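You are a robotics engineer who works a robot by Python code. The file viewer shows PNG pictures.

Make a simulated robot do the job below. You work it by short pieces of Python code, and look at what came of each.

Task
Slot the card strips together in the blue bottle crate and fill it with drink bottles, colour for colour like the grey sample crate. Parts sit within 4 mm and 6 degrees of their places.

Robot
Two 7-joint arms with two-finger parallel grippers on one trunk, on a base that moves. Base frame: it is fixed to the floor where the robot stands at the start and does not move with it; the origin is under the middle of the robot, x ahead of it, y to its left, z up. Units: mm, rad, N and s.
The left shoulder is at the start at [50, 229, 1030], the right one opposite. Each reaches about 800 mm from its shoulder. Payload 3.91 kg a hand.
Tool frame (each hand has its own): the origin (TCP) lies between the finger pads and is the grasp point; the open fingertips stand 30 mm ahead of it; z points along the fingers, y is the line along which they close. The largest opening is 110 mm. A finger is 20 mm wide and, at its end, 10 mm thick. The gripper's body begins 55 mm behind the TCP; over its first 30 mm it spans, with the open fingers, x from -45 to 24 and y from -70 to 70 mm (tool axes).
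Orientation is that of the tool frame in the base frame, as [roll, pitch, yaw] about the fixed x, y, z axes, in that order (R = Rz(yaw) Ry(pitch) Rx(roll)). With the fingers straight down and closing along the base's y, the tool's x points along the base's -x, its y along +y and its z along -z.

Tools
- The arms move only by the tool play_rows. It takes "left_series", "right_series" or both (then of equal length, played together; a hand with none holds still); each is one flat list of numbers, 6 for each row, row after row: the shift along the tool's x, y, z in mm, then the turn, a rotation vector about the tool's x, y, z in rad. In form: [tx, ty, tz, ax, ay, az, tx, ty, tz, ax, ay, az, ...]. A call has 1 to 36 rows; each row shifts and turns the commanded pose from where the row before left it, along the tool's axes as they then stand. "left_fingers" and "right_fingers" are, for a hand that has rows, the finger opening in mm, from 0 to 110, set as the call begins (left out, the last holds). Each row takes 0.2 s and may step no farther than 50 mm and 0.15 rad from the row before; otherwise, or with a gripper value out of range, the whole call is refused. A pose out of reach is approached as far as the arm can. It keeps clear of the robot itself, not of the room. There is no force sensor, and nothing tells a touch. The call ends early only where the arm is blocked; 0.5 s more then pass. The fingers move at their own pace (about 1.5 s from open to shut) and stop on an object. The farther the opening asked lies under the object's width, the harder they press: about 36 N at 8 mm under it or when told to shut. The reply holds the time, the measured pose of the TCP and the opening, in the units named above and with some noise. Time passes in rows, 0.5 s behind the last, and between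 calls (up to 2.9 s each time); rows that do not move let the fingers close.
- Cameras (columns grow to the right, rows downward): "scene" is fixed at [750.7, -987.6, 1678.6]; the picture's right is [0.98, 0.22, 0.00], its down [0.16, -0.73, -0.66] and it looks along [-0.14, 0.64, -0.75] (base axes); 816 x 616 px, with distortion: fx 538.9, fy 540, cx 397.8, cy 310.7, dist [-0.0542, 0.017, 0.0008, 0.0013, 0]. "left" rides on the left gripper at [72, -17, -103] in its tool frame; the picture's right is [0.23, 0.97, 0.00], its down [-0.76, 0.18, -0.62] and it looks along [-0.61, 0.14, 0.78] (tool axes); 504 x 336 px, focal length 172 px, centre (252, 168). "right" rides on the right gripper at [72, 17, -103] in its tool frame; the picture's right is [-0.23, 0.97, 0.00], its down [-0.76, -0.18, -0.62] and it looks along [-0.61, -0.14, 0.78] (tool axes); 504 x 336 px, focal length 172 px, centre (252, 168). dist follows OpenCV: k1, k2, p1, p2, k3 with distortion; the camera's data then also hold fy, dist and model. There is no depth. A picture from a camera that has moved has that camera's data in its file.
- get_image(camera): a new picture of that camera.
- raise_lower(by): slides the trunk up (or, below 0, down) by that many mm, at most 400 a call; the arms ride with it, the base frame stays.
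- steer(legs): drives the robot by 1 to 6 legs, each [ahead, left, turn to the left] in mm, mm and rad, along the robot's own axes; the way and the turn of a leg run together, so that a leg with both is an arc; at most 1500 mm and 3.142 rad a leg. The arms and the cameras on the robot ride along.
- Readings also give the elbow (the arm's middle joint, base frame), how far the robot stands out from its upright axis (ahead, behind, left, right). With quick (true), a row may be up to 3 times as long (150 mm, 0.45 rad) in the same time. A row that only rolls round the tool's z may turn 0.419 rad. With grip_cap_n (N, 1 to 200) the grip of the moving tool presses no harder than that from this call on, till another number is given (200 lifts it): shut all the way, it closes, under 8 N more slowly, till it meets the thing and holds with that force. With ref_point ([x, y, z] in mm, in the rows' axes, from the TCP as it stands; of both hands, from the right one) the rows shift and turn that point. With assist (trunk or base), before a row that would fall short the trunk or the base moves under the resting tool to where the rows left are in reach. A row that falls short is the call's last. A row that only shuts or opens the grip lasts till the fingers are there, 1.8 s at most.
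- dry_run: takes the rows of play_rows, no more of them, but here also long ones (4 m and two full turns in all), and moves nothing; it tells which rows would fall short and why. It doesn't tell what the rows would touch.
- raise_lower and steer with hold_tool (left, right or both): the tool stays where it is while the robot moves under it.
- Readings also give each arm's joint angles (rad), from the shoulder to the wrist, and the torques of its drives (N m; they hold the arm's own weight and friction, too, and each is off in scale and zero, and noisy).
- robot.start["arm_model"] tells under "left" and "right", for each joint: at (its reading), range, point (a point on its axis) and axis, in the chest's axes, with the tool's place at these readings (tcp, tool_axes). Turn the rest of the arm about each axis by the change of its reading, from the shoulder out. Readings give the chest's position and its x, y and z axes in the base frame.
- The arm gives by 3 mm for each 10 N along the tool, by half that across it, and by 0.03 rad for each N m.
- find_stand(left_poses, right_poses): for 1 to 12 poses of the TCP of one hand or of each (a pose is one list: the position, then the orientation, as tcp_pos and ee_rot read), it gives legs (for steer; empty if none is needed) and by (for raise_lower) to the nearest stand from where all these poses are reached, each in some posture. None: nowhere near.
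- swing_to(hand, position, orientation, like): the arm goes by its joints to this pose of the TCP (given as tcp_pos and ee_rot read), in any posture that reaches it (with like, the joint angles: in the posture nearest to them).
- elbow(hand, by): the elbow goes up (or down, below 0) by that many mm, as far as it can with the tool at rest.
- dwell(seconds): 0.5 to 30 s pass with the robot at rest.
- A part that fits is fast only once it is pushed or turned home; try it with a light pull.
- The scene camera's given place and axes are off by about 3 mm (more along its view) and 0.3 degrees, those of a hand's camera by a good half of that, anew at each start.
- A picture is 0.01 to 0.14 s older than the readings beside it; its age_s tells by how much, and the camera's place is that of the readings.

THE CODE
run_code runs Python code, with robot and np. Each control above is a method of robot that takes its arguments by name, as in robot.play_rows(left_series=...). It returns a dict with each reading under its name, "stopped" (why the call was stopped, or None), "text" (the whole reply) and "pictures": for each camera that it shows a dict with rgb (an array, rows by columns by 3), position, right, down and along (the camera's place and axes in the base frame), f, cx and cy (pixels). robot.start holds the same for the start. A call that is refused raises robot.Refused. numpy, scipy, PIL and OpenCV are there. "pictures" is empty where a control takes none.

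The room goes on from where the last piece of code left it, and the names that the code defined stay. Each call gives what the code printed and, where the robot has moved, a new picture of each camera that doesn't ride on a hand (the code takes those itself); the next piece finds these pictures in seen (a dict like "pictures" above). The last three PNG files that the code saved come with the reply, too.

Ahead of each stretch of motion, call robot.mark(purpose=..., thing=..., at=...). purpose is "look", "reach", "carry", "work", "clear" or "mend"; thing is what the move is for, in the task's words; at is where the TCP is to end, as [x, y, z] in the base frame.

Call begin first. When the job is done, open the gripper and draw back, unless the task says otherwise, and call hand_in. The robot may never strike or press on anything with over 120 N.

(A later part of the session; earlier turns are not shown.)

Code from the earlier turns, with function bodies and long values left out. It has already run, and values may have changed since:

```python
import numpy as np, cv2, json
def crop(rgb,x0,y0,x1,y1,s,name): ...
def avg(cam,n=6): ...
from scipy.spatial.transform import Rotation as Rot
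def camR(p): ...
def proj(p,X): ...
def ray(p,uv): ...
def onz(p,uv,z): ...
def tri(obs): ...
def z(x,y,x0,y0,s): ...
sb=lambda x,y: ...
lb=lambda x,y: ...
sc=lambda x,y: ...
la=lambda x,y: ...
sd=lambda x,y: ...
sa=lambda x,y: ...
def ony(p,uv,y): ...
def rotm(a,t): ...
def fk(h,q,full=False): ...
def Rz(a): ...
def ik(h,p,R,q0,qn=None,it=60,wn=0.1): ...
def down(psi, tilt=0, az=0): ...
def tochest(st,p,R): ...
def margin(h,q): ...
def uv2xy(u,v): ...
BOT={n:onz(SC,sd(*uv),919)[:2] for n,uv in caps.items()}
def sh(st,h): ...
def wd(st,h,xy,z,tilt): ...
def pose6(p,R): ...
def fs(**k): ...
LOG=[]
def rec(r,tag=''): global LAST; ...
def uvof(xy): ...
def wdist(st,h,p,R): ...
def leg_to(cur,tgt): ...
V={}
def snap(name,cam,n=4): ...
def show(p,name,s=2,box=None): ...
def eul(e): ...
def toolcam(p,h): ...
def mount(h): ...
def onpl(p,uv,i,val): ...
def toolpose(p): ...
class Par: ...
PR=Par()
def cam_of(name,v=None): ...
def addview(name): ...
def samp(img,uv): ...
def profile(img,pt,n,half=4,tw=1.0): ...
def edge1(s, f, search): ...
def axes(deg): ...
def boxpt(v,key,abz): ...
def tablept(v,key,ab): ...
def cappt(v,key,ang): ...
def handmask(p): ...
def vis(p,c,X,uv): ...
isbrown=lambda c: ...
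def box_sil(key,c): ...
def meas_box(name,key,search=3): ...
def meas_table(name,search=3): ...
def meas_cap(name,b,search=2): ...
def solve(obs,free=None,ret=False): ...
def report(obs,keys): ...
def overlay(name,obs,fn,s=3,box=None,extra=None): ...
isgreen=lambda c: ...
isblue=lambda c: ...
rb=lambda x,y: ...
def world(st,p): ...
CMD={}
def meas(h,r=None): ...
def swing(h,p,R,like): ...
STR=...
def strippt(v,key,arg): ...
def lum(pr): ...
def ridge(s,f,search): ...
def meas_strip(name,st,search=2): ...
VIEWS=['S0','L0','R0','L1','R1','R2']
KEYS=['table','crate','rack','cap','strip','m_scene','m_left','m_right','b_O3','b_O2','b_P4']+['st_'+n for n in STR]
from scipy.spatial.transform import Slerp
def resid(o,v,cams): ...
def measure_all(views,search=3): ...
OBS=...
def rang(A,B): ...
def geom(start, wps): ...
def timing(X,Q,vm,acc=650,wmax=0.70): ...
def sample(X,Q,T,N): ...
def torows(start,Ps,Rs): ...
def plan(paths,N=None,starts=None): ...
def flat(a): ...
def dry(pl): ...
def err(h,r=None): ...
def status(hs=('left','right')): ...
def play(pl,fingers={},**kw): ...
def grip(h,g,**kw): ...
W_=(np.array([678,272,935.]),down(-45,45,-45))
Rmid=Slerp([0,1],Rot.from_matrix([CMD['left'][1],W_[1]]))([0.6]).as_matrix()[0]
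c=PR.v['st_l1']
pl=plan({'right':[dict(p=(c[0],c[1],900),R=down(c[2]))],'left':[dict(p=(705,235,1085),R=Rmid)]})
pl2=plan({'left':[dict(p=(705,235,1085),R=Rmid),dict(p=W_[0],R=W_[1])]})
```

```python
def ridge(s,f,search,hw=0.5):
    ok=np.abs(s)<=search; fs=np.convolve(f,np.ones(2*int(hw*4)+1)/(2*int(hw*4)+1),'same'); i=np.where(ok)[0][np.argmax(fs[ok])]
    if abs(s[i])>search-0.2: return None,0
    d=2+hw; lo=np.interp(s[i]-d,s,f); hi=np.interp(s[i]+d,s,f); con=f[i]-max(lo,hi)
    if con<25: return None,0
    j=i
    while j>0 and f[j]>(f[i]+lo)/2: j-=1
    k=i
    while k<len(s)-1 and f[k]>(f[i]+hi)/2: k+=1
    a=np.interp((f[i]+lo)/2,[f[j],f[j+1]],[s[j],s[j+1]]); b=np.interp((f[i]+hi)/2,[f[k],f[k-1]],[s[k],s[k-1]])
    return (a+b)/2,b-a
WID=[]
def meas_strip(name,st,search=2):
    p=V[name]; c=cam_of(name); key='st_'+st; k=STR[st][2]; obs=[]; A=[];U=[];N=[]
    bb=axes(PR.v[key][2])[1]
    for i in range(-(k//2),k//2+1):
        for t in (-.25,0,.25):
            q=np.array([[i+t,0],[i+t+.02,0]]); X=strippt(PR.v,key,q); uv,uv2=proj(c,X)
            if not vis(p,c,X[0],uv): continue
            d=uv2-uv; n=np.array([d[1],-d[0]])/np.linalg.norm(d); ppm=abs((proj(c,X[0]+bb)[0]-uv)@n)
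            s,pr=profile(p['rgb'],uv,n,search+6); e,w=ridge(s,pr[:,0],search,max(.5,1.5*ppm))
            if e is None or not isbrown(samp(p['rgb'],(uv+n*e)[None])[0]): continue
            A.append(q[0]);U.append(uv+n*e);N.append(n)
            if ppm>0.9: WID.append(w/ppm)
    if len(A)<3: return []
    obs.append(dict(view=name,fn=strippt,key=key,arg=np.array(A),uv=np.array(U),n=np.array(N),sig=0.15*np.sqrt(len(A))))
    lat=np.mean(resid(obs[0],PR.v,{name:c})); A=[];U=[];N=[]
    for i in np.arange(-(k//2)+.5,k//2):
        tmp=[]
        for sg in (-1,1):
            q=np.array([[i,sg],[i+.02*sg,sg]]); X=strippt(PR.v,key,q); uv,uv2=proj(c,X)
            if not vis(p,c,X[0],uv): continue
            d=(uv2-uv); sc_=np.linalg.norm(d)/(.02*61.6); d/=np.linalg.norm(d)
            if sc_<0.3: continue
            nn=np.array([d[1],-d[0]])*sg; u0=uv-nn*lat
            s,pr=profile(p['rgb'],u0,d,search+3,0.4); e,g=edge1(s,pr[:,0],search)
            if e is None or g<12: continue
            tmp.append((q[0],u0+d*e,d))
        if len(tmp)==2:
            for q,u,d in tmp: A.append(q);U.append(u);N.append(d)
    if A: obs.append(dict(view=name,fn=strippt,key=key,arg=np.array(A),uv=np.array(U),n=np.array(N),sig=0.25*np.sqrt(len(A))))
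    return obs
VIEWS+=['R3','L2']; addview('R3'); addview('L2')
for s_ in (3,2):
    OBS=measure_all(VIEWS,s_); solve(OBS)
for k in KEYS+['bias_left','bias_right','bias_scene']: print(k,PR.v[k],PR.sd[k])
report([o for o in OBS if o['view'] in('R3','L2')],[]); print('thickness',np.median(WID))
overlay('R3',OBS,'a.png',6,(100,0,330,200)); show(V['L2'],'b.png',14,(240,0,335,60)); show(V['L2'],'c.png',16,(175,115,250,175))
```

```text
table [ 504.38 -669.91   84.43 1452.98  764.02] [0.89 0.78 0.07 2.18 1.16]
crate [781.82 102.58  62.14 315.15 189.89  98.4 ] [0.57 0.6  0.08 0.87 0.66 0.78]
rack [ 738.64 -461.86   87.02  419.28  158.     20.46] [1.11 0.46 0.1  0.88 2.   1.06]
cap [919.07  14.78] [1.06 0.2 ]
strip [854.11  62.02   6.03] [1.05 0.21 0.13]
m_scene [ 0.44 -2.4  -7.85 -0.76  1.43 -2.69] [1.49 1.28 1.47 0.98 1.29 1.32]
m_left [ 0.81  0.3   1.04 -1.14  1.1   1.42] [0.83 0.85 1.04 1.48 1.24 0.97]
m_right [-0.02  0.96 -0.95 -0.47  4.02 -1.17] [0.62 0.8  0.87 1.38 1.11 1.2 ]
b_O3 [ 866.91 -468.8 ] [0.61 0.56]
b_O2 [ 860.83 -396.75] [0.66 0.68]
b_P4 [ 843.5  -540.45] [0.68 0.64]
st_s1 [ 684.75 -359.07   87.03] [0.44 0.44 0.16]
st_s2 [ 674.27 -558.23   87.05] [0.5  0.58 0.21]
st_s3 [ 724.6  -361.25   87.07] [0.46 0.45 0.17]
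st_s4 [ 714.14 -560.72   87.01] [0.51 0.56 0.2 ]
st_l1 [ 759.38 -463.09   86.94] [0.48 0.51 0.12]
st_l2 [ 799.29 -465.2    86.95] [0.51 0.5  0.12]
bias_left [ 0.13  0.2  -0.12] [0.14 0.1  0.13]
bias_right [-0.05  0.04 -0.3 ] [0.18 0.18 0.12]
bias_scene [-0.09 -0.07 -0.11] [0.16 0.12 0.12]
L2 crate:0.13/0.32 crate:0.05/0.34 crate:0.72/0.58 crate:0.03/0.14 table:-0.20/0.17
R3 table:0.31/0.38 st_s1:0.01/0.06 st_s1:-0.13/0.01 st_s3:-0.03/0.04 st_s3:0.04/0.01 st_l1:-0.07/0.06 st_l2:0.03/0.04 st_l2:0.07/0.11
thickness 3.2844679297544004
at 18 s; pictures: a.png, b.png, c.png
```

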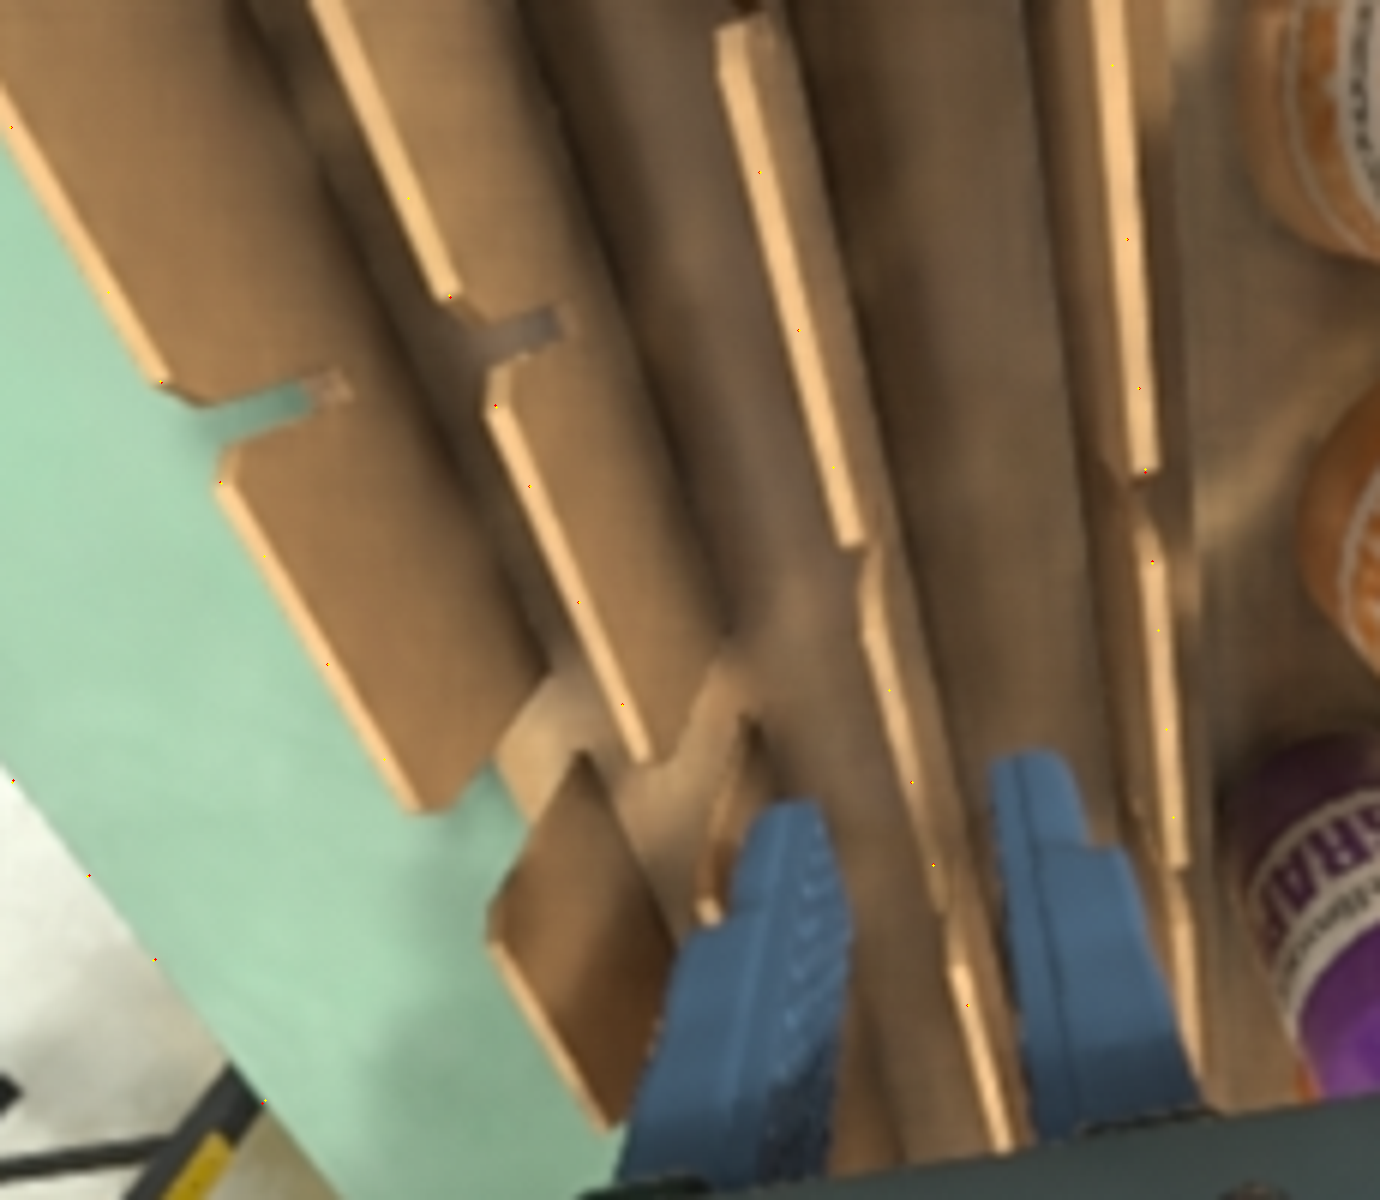

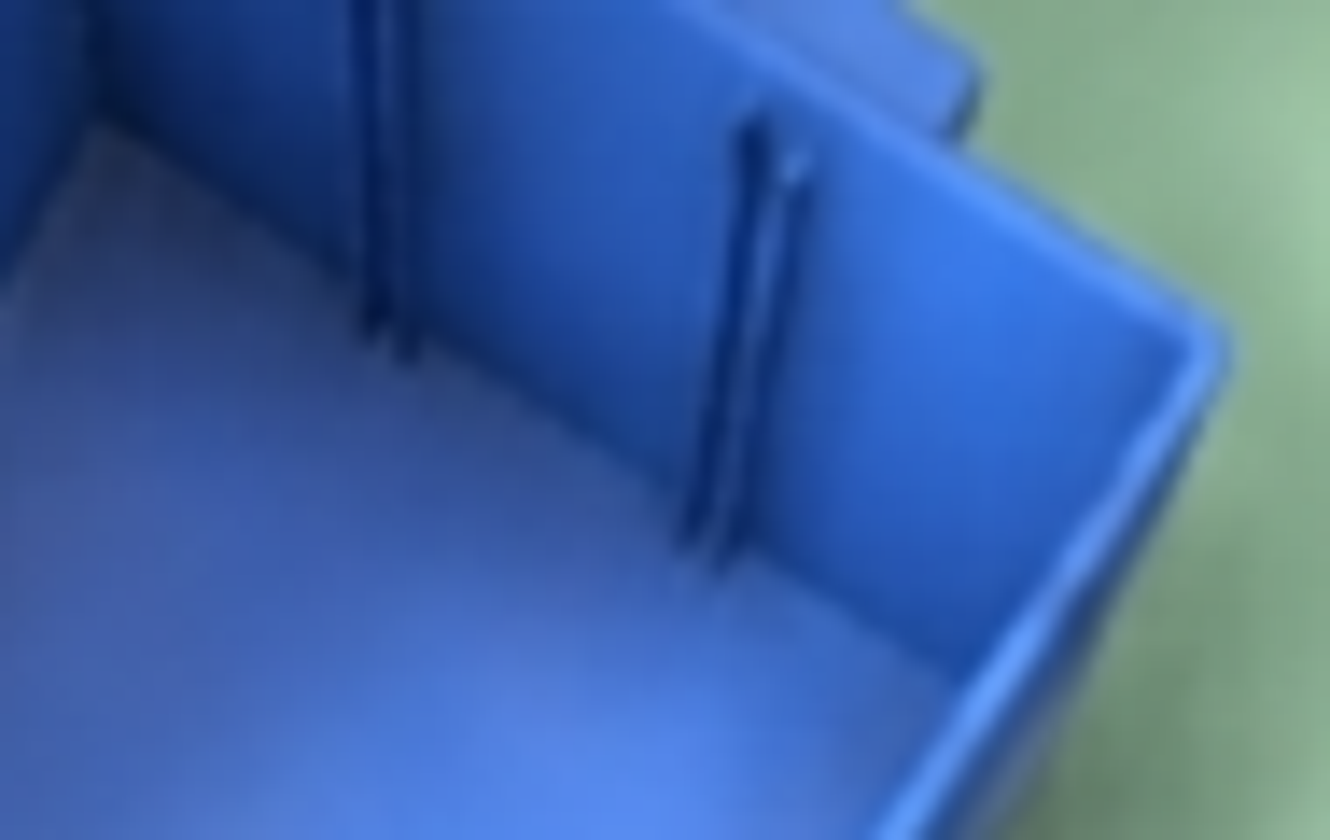

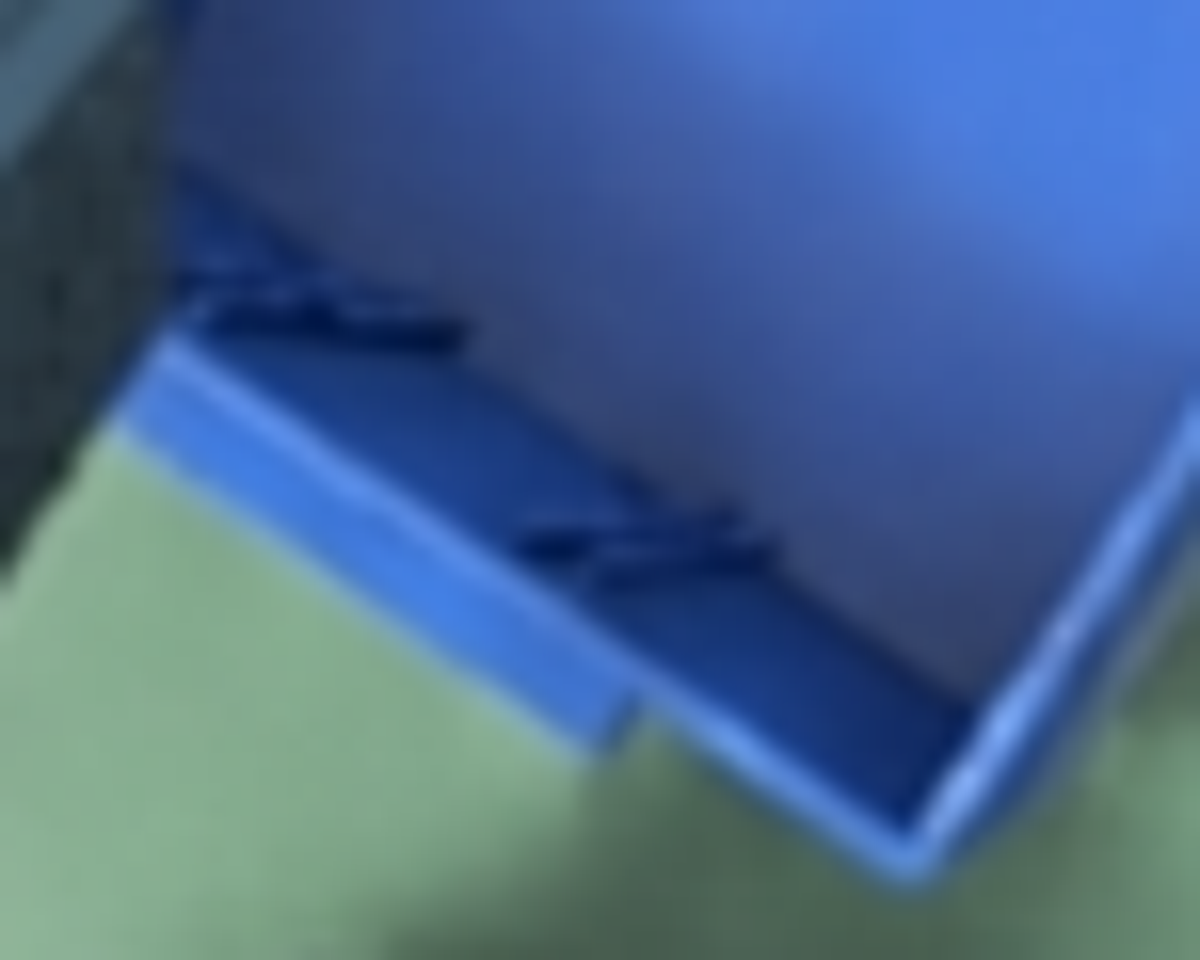

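```python
c=PR.v['st_l1']
play(plan({'right':[dict(p=(c[0]-0.7,c[1]+0.2,858),R=down(c[2]-0.25),v=120)]})); status(['right'])
snap('R4a','right')
grip('right',0); status(['right'])
snap('R4','right'); snap('S4','scene')
show(V['R4'],'a.png',3,(0,0,504,260)); show(V['S4'],'b.png',6,(410,300,560,480))
```

```text
right tcp [ 758.5 -462.1  857.1] err [-0.18  0.79 -0.9 ] [-0.09 -1.59  2.04] gap 23.9 q [ 0.99  1.23 -1.28  1.19 -1.65  1.26 -1.45]
t 18.9 chest z 1201.1 stopped None
right tcp [ 758.4 -462.3  858.5] err [-0.28  0.59  0.5 ] [-0.15 -2.59  3.04] gap 1.8 q [ 1.    1.23 -1.28  1.2  -1.65  1.26 -1.45]
t 19.7 chest z 1201.1 stopped None
at 20 s; pictures: scene, a.png, b.png
```

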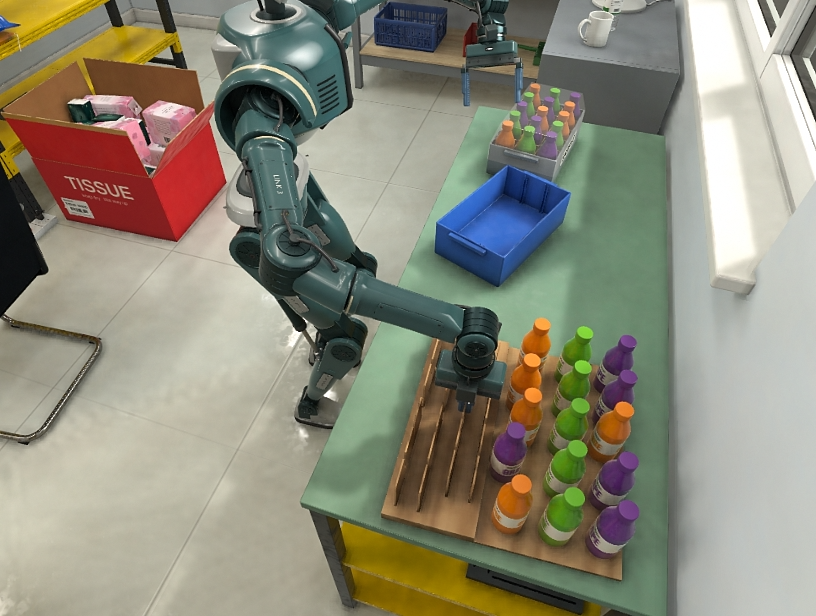

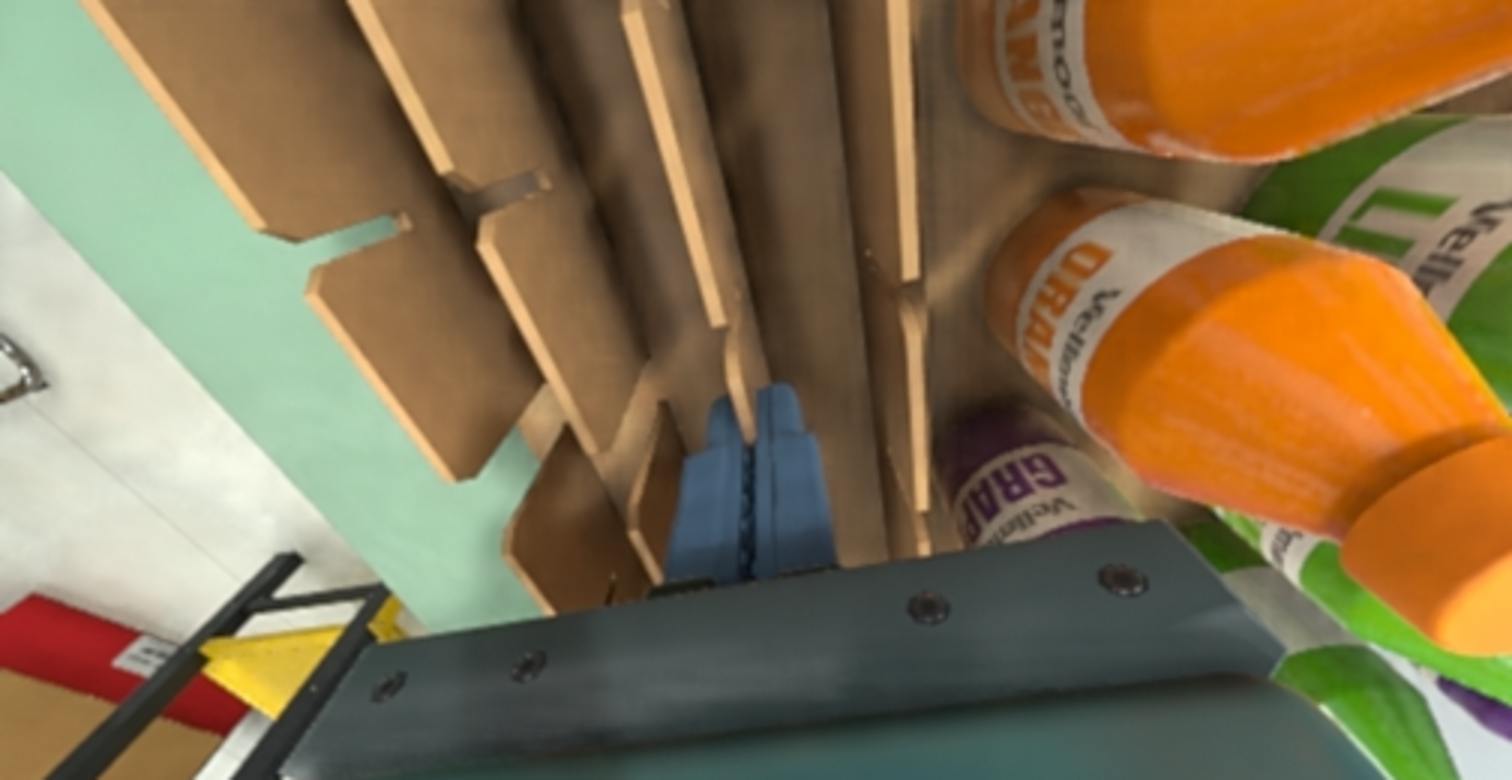

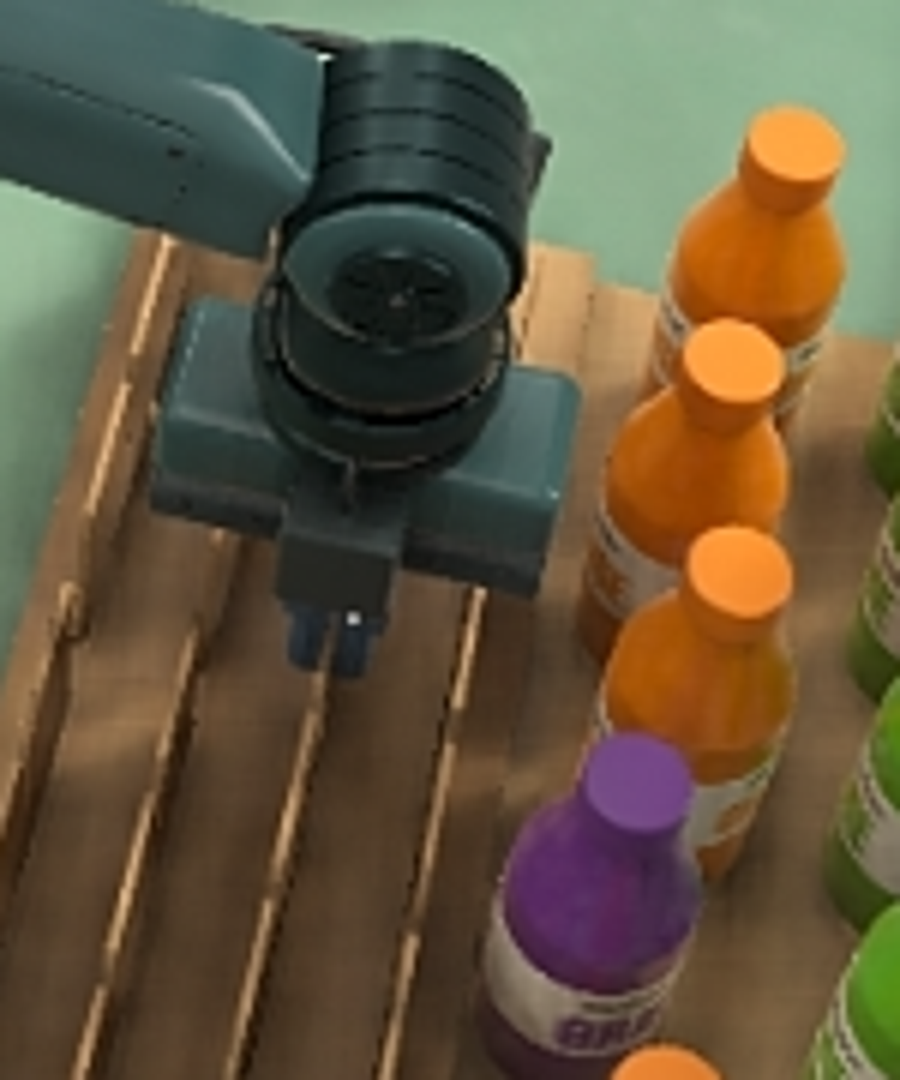

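```python
VIEWS+=['R4a']; addview('R4a')
OBS=measure_all(VIEWS,2); solve(OBS)
for k in ['crate','strip','st_l1','m_right']: print(k,PR.v[k],PR.sd[k])
def tool_of(name):
    t,R=V[name].get('tp') or toolpose(V[name]); e=PR.v.get('e_'+name,np.zeros(6))
    return t+e[:3],Rot.from_rotvec(e[3:]/1000).as_matrix()@R
t,R=tool_of('R4a'); c=PR.v['st_l1']; print('strip top middle in tool',R.T@(np.r_[c[:2],PR.v['strip'][0]]-t),R.T@axes(c[2])[0]*1000,R.T@np.array([0,0,-1000]))
def cratept(a,b,z):
    c=PR.v['crate']; A,B=axes(c[2]); return np.array([c[0],c[1],z])+a*A+b*B
W_=(np.array([668,257,942.]),down(-43,45,-43))
p0=CMD['right'][0]; cy=PR.v['crate'][2]
pl=plan({'right':[dict(p=p0+[0,0,30],v=110),dict(p=p0+[0,0,150],R=CMD['right'][1],r=70),dict(p=cratept(0,31,1000),R=down(cy))],'left':[dict(p=W_[0],R=W_[1])]})
print(len(pl['right'][0]),dry(pl)); print(pl['right'][0])
```

```text
crate [781.97 102.8   62.14 315.39 190.13  98.85] [0.57 0.6  0.08 0.86 0.65 0.77]
strip [853.76  62.05   6.05] [1.03 0.21 0.11]
st_l1 [ 759.5  -463.22   86.94] [0.47 0.5  0.1 ]
m_right [ 0.48  1.31 -0.95 -1.19  4.9  -0.47] [0.58 0.76 0.86 1.25 1.05 1.17]
strip top middle in tool [-0.94  0.85  3.83] [1000.     -2.7     0.25] [  -0.25   -1.77 1000.  ]
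17 every row is in reach
[[ 758.68 -462.89  871.26]
 [ 758.68 -462.89  893.09]
 [ 758.68 -462.89  931.22]
 [ 759.36 -455.44  976.18]
 [ 762.55 -420.75 1003.93]
 [ 766.74 -375.18 1006.73]
 [ 770.96 -329.36 1006.06]
 [ 775.17 -283.54 1005.4 ]
 [ 779.39 -237.72 1004.73]
 [ 783.6  -191.9  1004.07]
 [ 787.81 -146.08 1003.4 ]
 [ 792.03 -100.26 1002.74]
 [ 796.24  -54.44 1002.07]
 [ 800.46   -8.62 1001.41]
 [ 804.67   37.19 1000.74]
 [ 808.12   74.67 1000.2 ]
 [ 809.37   88.32 1000.  ]]
at 20 s; pictures: scene
```

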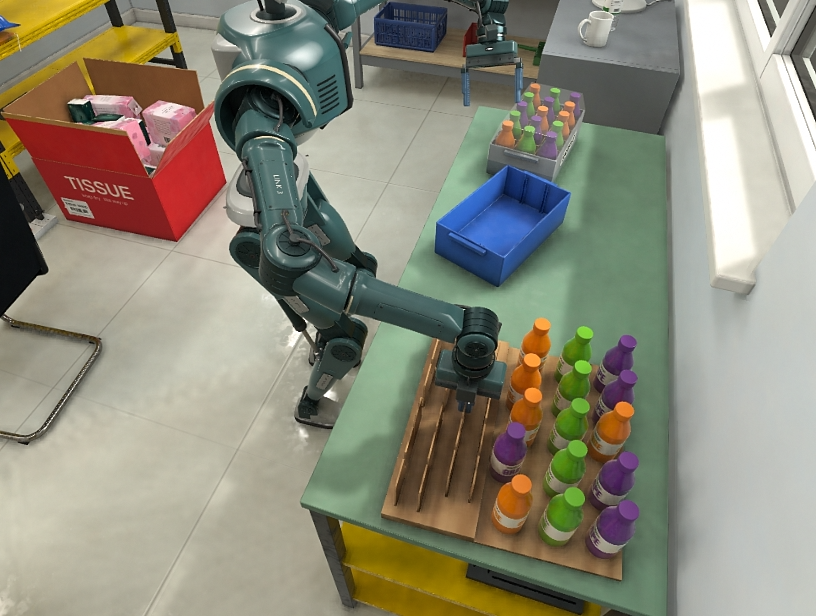

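```python
robot.mark(purpose='carry',thing='long card strip',at=[809,88,858])
play(pl); status()
snap('R5','right'); snap('L3','left'); snap('S5','scene')
for n in ('R5','L3'): V[n]['gone']=['l1']
show(V['R5'],'a.png',3,(0,0,504,260)); show(V['L3'],'b.png',3,(0,0,504,260)); show(V['S5'],'c.png',5,(420,90,600,300))
```

```text
left tcp [667.2 256.8 943.1] err [-0.8 -0.2  1.1] [1.33 2.04 1.07] gap 109.9 q [ 1.41  1.18 -1.83  2.14 -2.06  0.5   0.29]
right tcp [ 810.6   89.8 1000.2] err [1.23 1.48 0.2 ] [ 2.05 -0.41 -0.52] gap 1.8 q [ 1.42  0.07 -1.32  1.01 -1.82  1.69 -0.06]
t 23.6 chest z 1201.2 stopped None
at 24 s; pictures: scene, a.png, b.png, c.png
```

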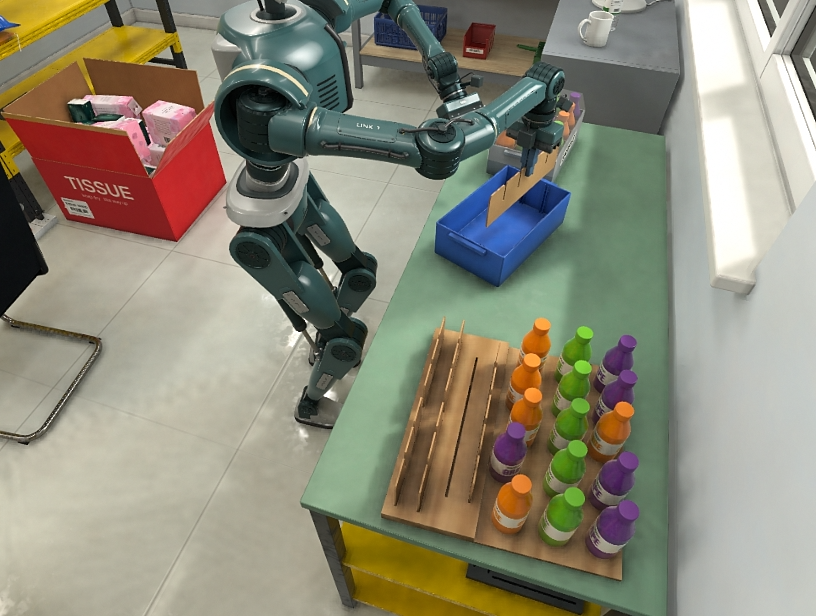

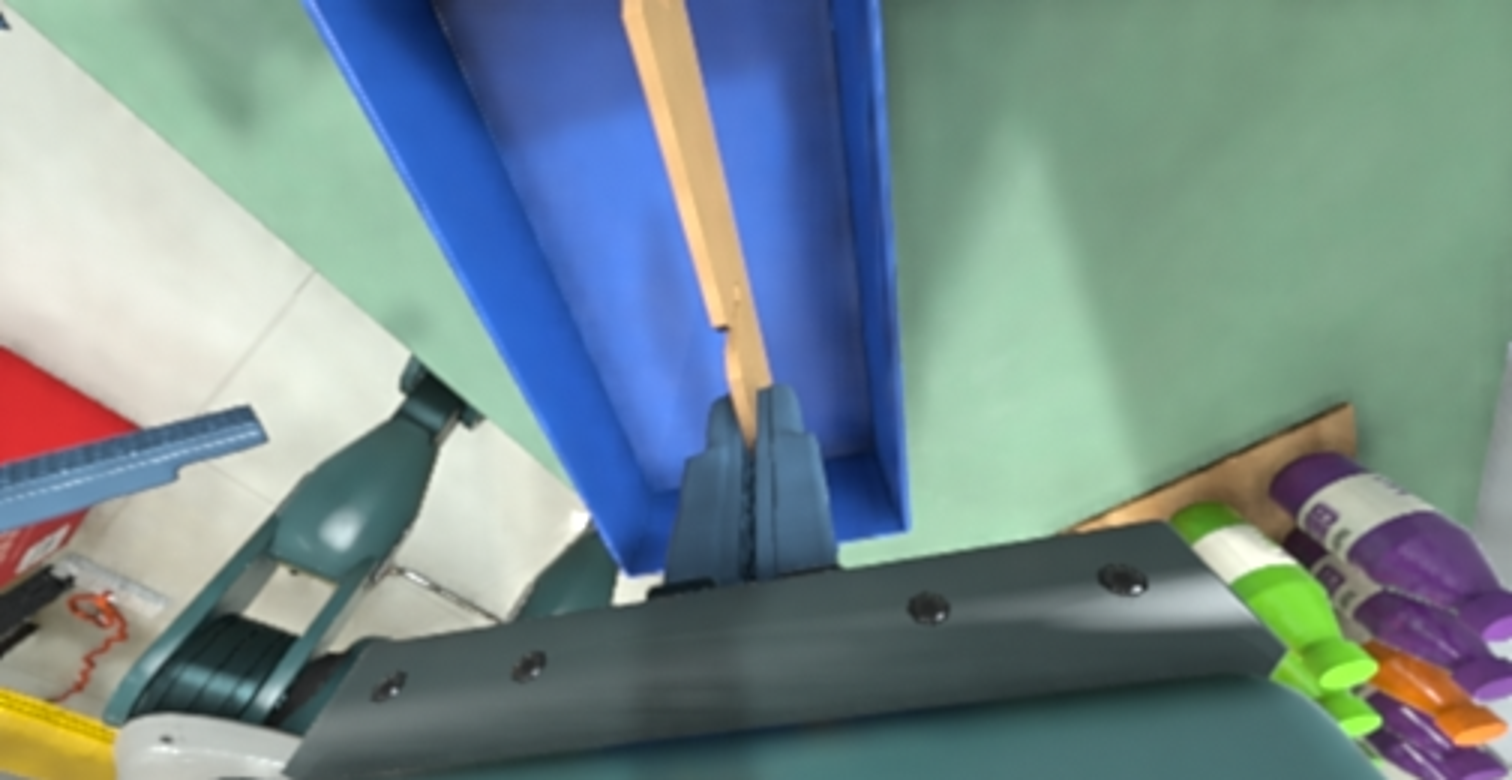

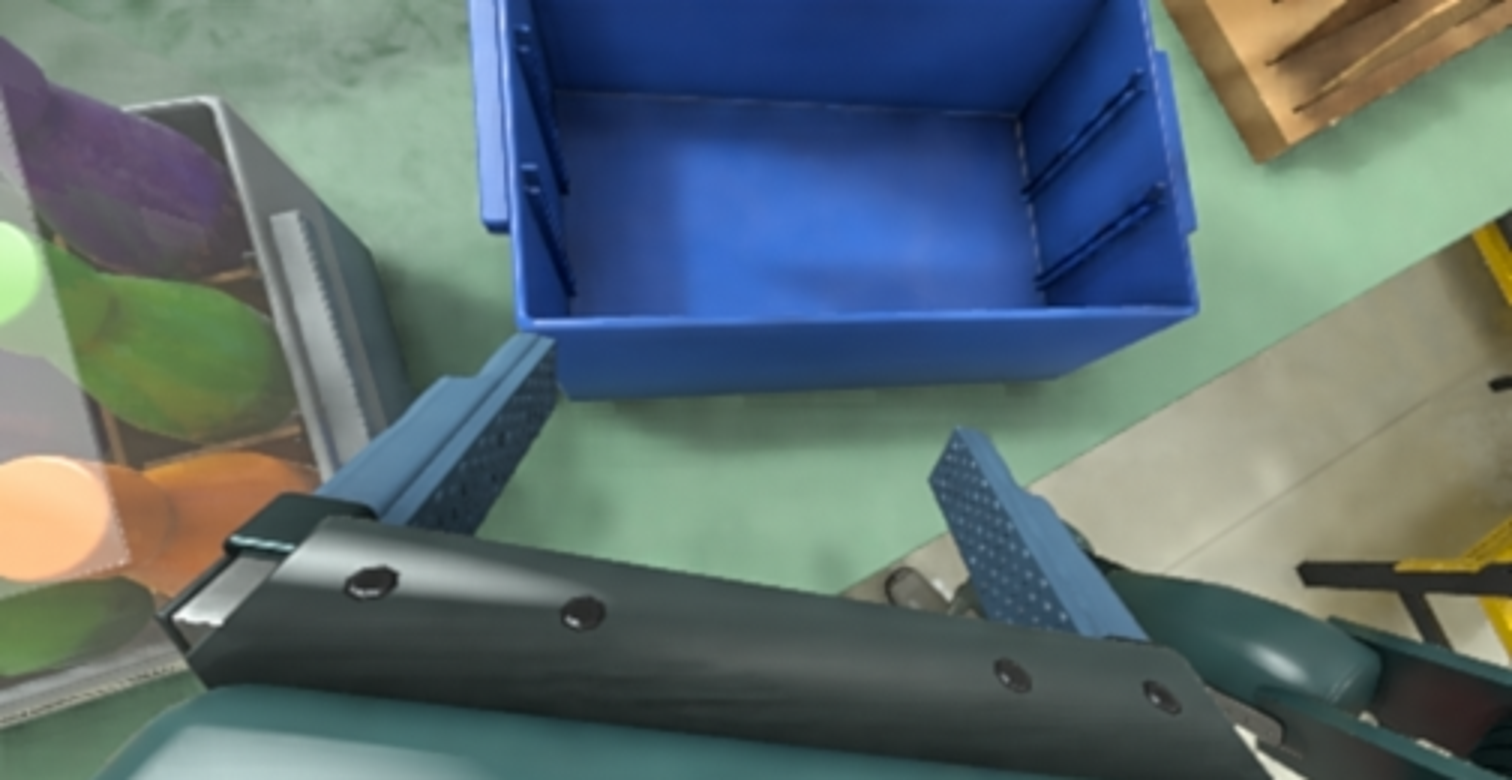

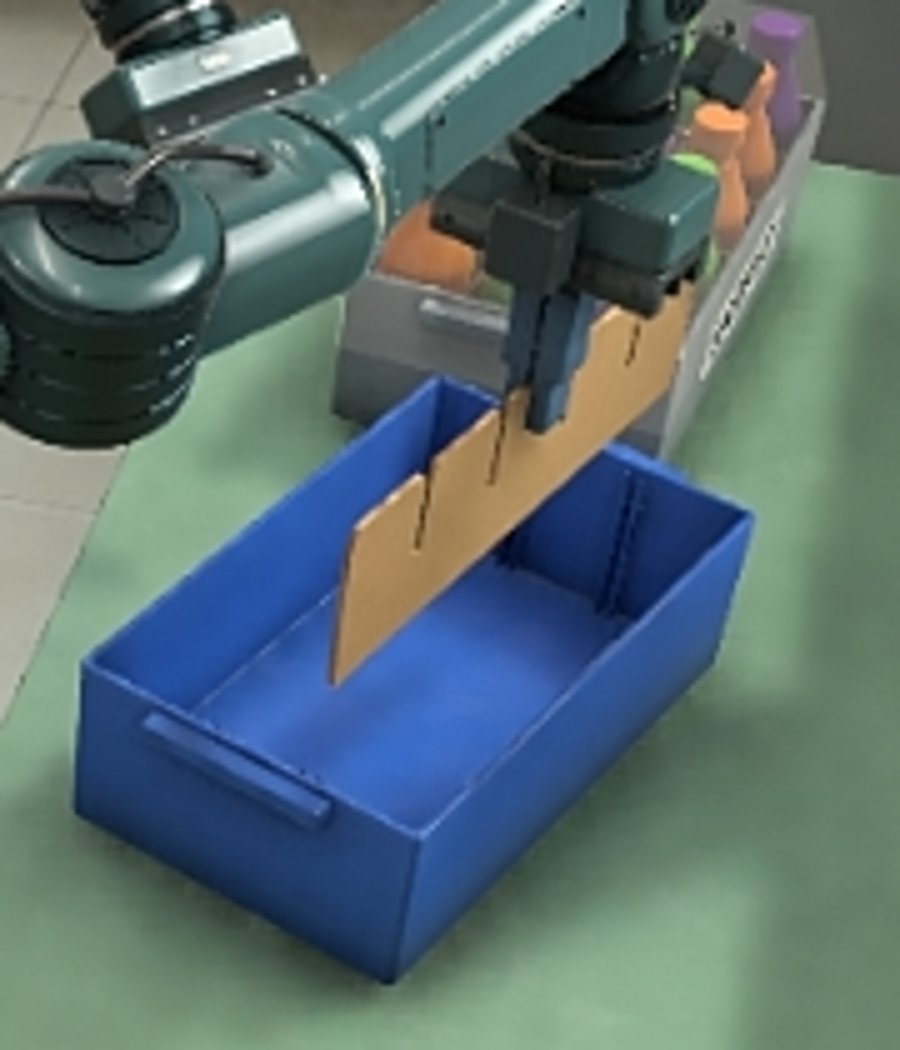

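```python
def box_sil(key,c,fn=None,minpx=4):
    fn=fn or boxpt; out=[]; faces={}
    for i in range(3):
        for s in (-1,1):
            q=np.array([0,0,.5]); q2=q.copy()
            if i<2: q[i]=s; q2[i]=2*s
            else: q[2]=(s+1)/2; q2[2]=q[2]+s
            X,X2=fn(PR.v,key,np.array([q,q2])); faces[i,s]=(c['position']-X)@(X2-X)>0
    for (i,s) in faces:
        for (j,t) in faces:
            if j>i and faces[i,s]!=faces[j,t]:
                k=3-i-j; a=np.zeros(3); a[i]=s; a[j]=t; b=a.copy(); a[k]=-1; b[k]=1
                for w in (a,b): w[2]=(w[2]+1)/2
                if key=='crate' and a[2]+b[2]==0:
                    u=proj(c,fn(PR.v,key,np.array([a*.55+b*.45,a*.45+b*.55,a*.5+b*.5+[0,0,1]]))); d=u[1]-u[0]
                    if abs(np.cross(d/np.linalg.norm(d),u[2]-u[0]))<minpx: continue
                out.append((a,b,k))
    return out
PR.add('long',[305,86],[10,10]); PR.add('short',[181,86],[10,10])
HELD={}
def toolv(v,name):
    t,R=V[name].get('tp') or toolpose(V[name]); e=v.get('e_'+name,np.zeros(6))
    return t+e[:3],Rot.from_rotvec(e[3:]/1000).as_matrix()@R
def heldpt(v,key,q):
    # key 'grasp@view': q = (along -1..1, across -1..1, 0 lower edge..1 edge at the hand)
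    g,name=key.split('@'); x0,y0,z0,rx,ry,rz=v[g]; L,H=v[HELD[g]]; q=np.atleast_2d(q)
    loc=np.c_[q[:,0]*L/2,q[:,1]*1.5,(1-q[:,2])*H]@Rot.from_rotvec(np.array([rx,ry,rz])/1000).as_matrix().T+[x0,y0,z0]
    if name=='tool': return loc
    t,R=toolv(v,name); return loc@R.T+t
def meas_held(name,key,search=3):
    p=V[name]; c=cam_of(name); obs=[]; ctr=proj(c,heldpt(PR.v,key,[0,0,.5]))[0]
    for a,b,k in box_sil(key,c,heldpt):
        X=heldpt(PR.v,key,np.array([a,b])); Ln=np.linalg.norm(X[0]-X[1])
        if Ln<30: continue
        A=[];U=[];N=[]
        for t in np.linspace(0.05,0.95,int(Ln/7)):
            q=a+(b-a)*t; L,H=PR.v[HELD[key.split('@')[0]]]
            if k==0 and abs(((q[0]*L/2)%62)-31)<10: continue
            if k==2 and not 0.1<q[2]<0.88: continue
            Xs=heldpt(PR.v,key,np.array([q,q+(b-a)*0.01,q*[.9,0,.8]+[0,0,.1]])); uv,uv2,uv3=proj(c,Xs)
            if not vis(p,c,Xs[0],uv): continue
            d=uv2-uv; n=np.array([d[1],-d[0]])/np.linalg.norm(d)
            if n@(uv-uv3)<0: n=-n
            s,pr=profile(p['rgb'],uv,n,search+3); e,g=edge1(s,pr[:,2]-pr[:,0],search)
            if e is None or g<8: continue
            co=samp(p['rgb'],(uv+n*(e+2.5))[None])[0]; ci=samp(p['rgb'],(uv+n*(e-2))[None])[0]
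            if not(isbrown(ci) and co[2]-co[0]>-10): continue
            A.append(q);U.append(uv+n*e);N.append(n)
        if len(A)>=3: obs.append(dict(view=name,fn=heldpt,key=key,arg=np.array(A),uv=np.array(U),n=np.array(N),sig=0.15*np.sqrt(len(A))))
    return obs
HELD['g1']='long'; PR.add('g1',[-0.9,0,3.8,0,0,0],[0.6,0.3,0.8,4,3,3])
VIEWS+=['R5','L3']; addview('R5'); addview('L3')
EXTRA=[('S5','g1@R5'),('R5','g1@R5')]
for s_ in (3,2):
    OBS=measure_all(VIEWS,s_)+sum([meas_held(*e,s_) for e in EXTRA],[]); solve(OBS)
for k in ['table','crate','strip','long','g1','m_scene','m_left','m_right','bias_left','bias_right','bias_scene']: print(k,PR.v[k],PR.sd[k])
report([o for o in OBS if o['view'] in('R5','L3','S5','L2')],[])
ribs=[np.array([cratept(s*148,b,768),cratept(s*148,b,854)]) for s in(-1,1) for b in (-31,31)]
overlay('S5',OBS,'a.png',8,(470,130,580,240)); overlay('L3',OBS,'b.png',6,(150,0,410,140),ribs); overlay('R5',OBS,'c.png',5,(90,0,320,200))
```

```text
table [ 503.14 -670.85   84.38 1453.66  763.36] [0.7  0.73 0.05 1.85 0.8 ]
crate [781.05 102.1   62.13 315.9  190.73  99.94] [0.36 0.43 0.06 0.81 0.54 0.62]
strip [854.21  62.     6.14] [0.74 0.2  0.11]
long [304.08  86.85] [1.8  1.03]
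g1 [-0.59  0.09  4.05  1.98  0.89 -0.48] [0.53 0.26 0.68 2.3  2.77 2.01]
m_scene [ 0.15 -3.07 -8.25  0.03  1.73 -1.52] [1.29 1.12 1.28 0.9  1.14 0.99]
m_left [ 0.95 -0.32  1.05 -1.37  1.55  1.95] [0.68 0.69 0.81 1.43 1.04 0.78]
m_right [ 0.09  1.67 -1.02 -1.55  4.31  1.67] [0.34 0.6  0.63 1.11 0.83 0.93]
bias_left [-0.1   0.2  -0.16] [0.11 0.1  0.13]
bias_right [ 0.01  0.02 -0.36] [0.16 0.18 0.11]
bias_scene [-0.39 -0.07 -0.16] [0.13 0.12 0.11]
L2 crate:0.37/0.29 crate:0.15/0.34 crate:0.68/0.43 crate:0.07/0.14 table:-0.12/0.19
L3 crate:-0.09/0.07 crate:0.07/0.10 table:-0.25/0.15
R5 crate:-0.09/0.22 crate:-0.03/0.21 table:0.32/0.09 g1@R5:0.02/0.03 g1@R5:0.08/0.05
S5 g1@R5:0.05/0.11 g1@R5:-0.07/0.12 g1@R5:0.03/0.20 g1@R5:-0.03/0.10
at 24 s; pictures: a.png, b.png, c.png
```

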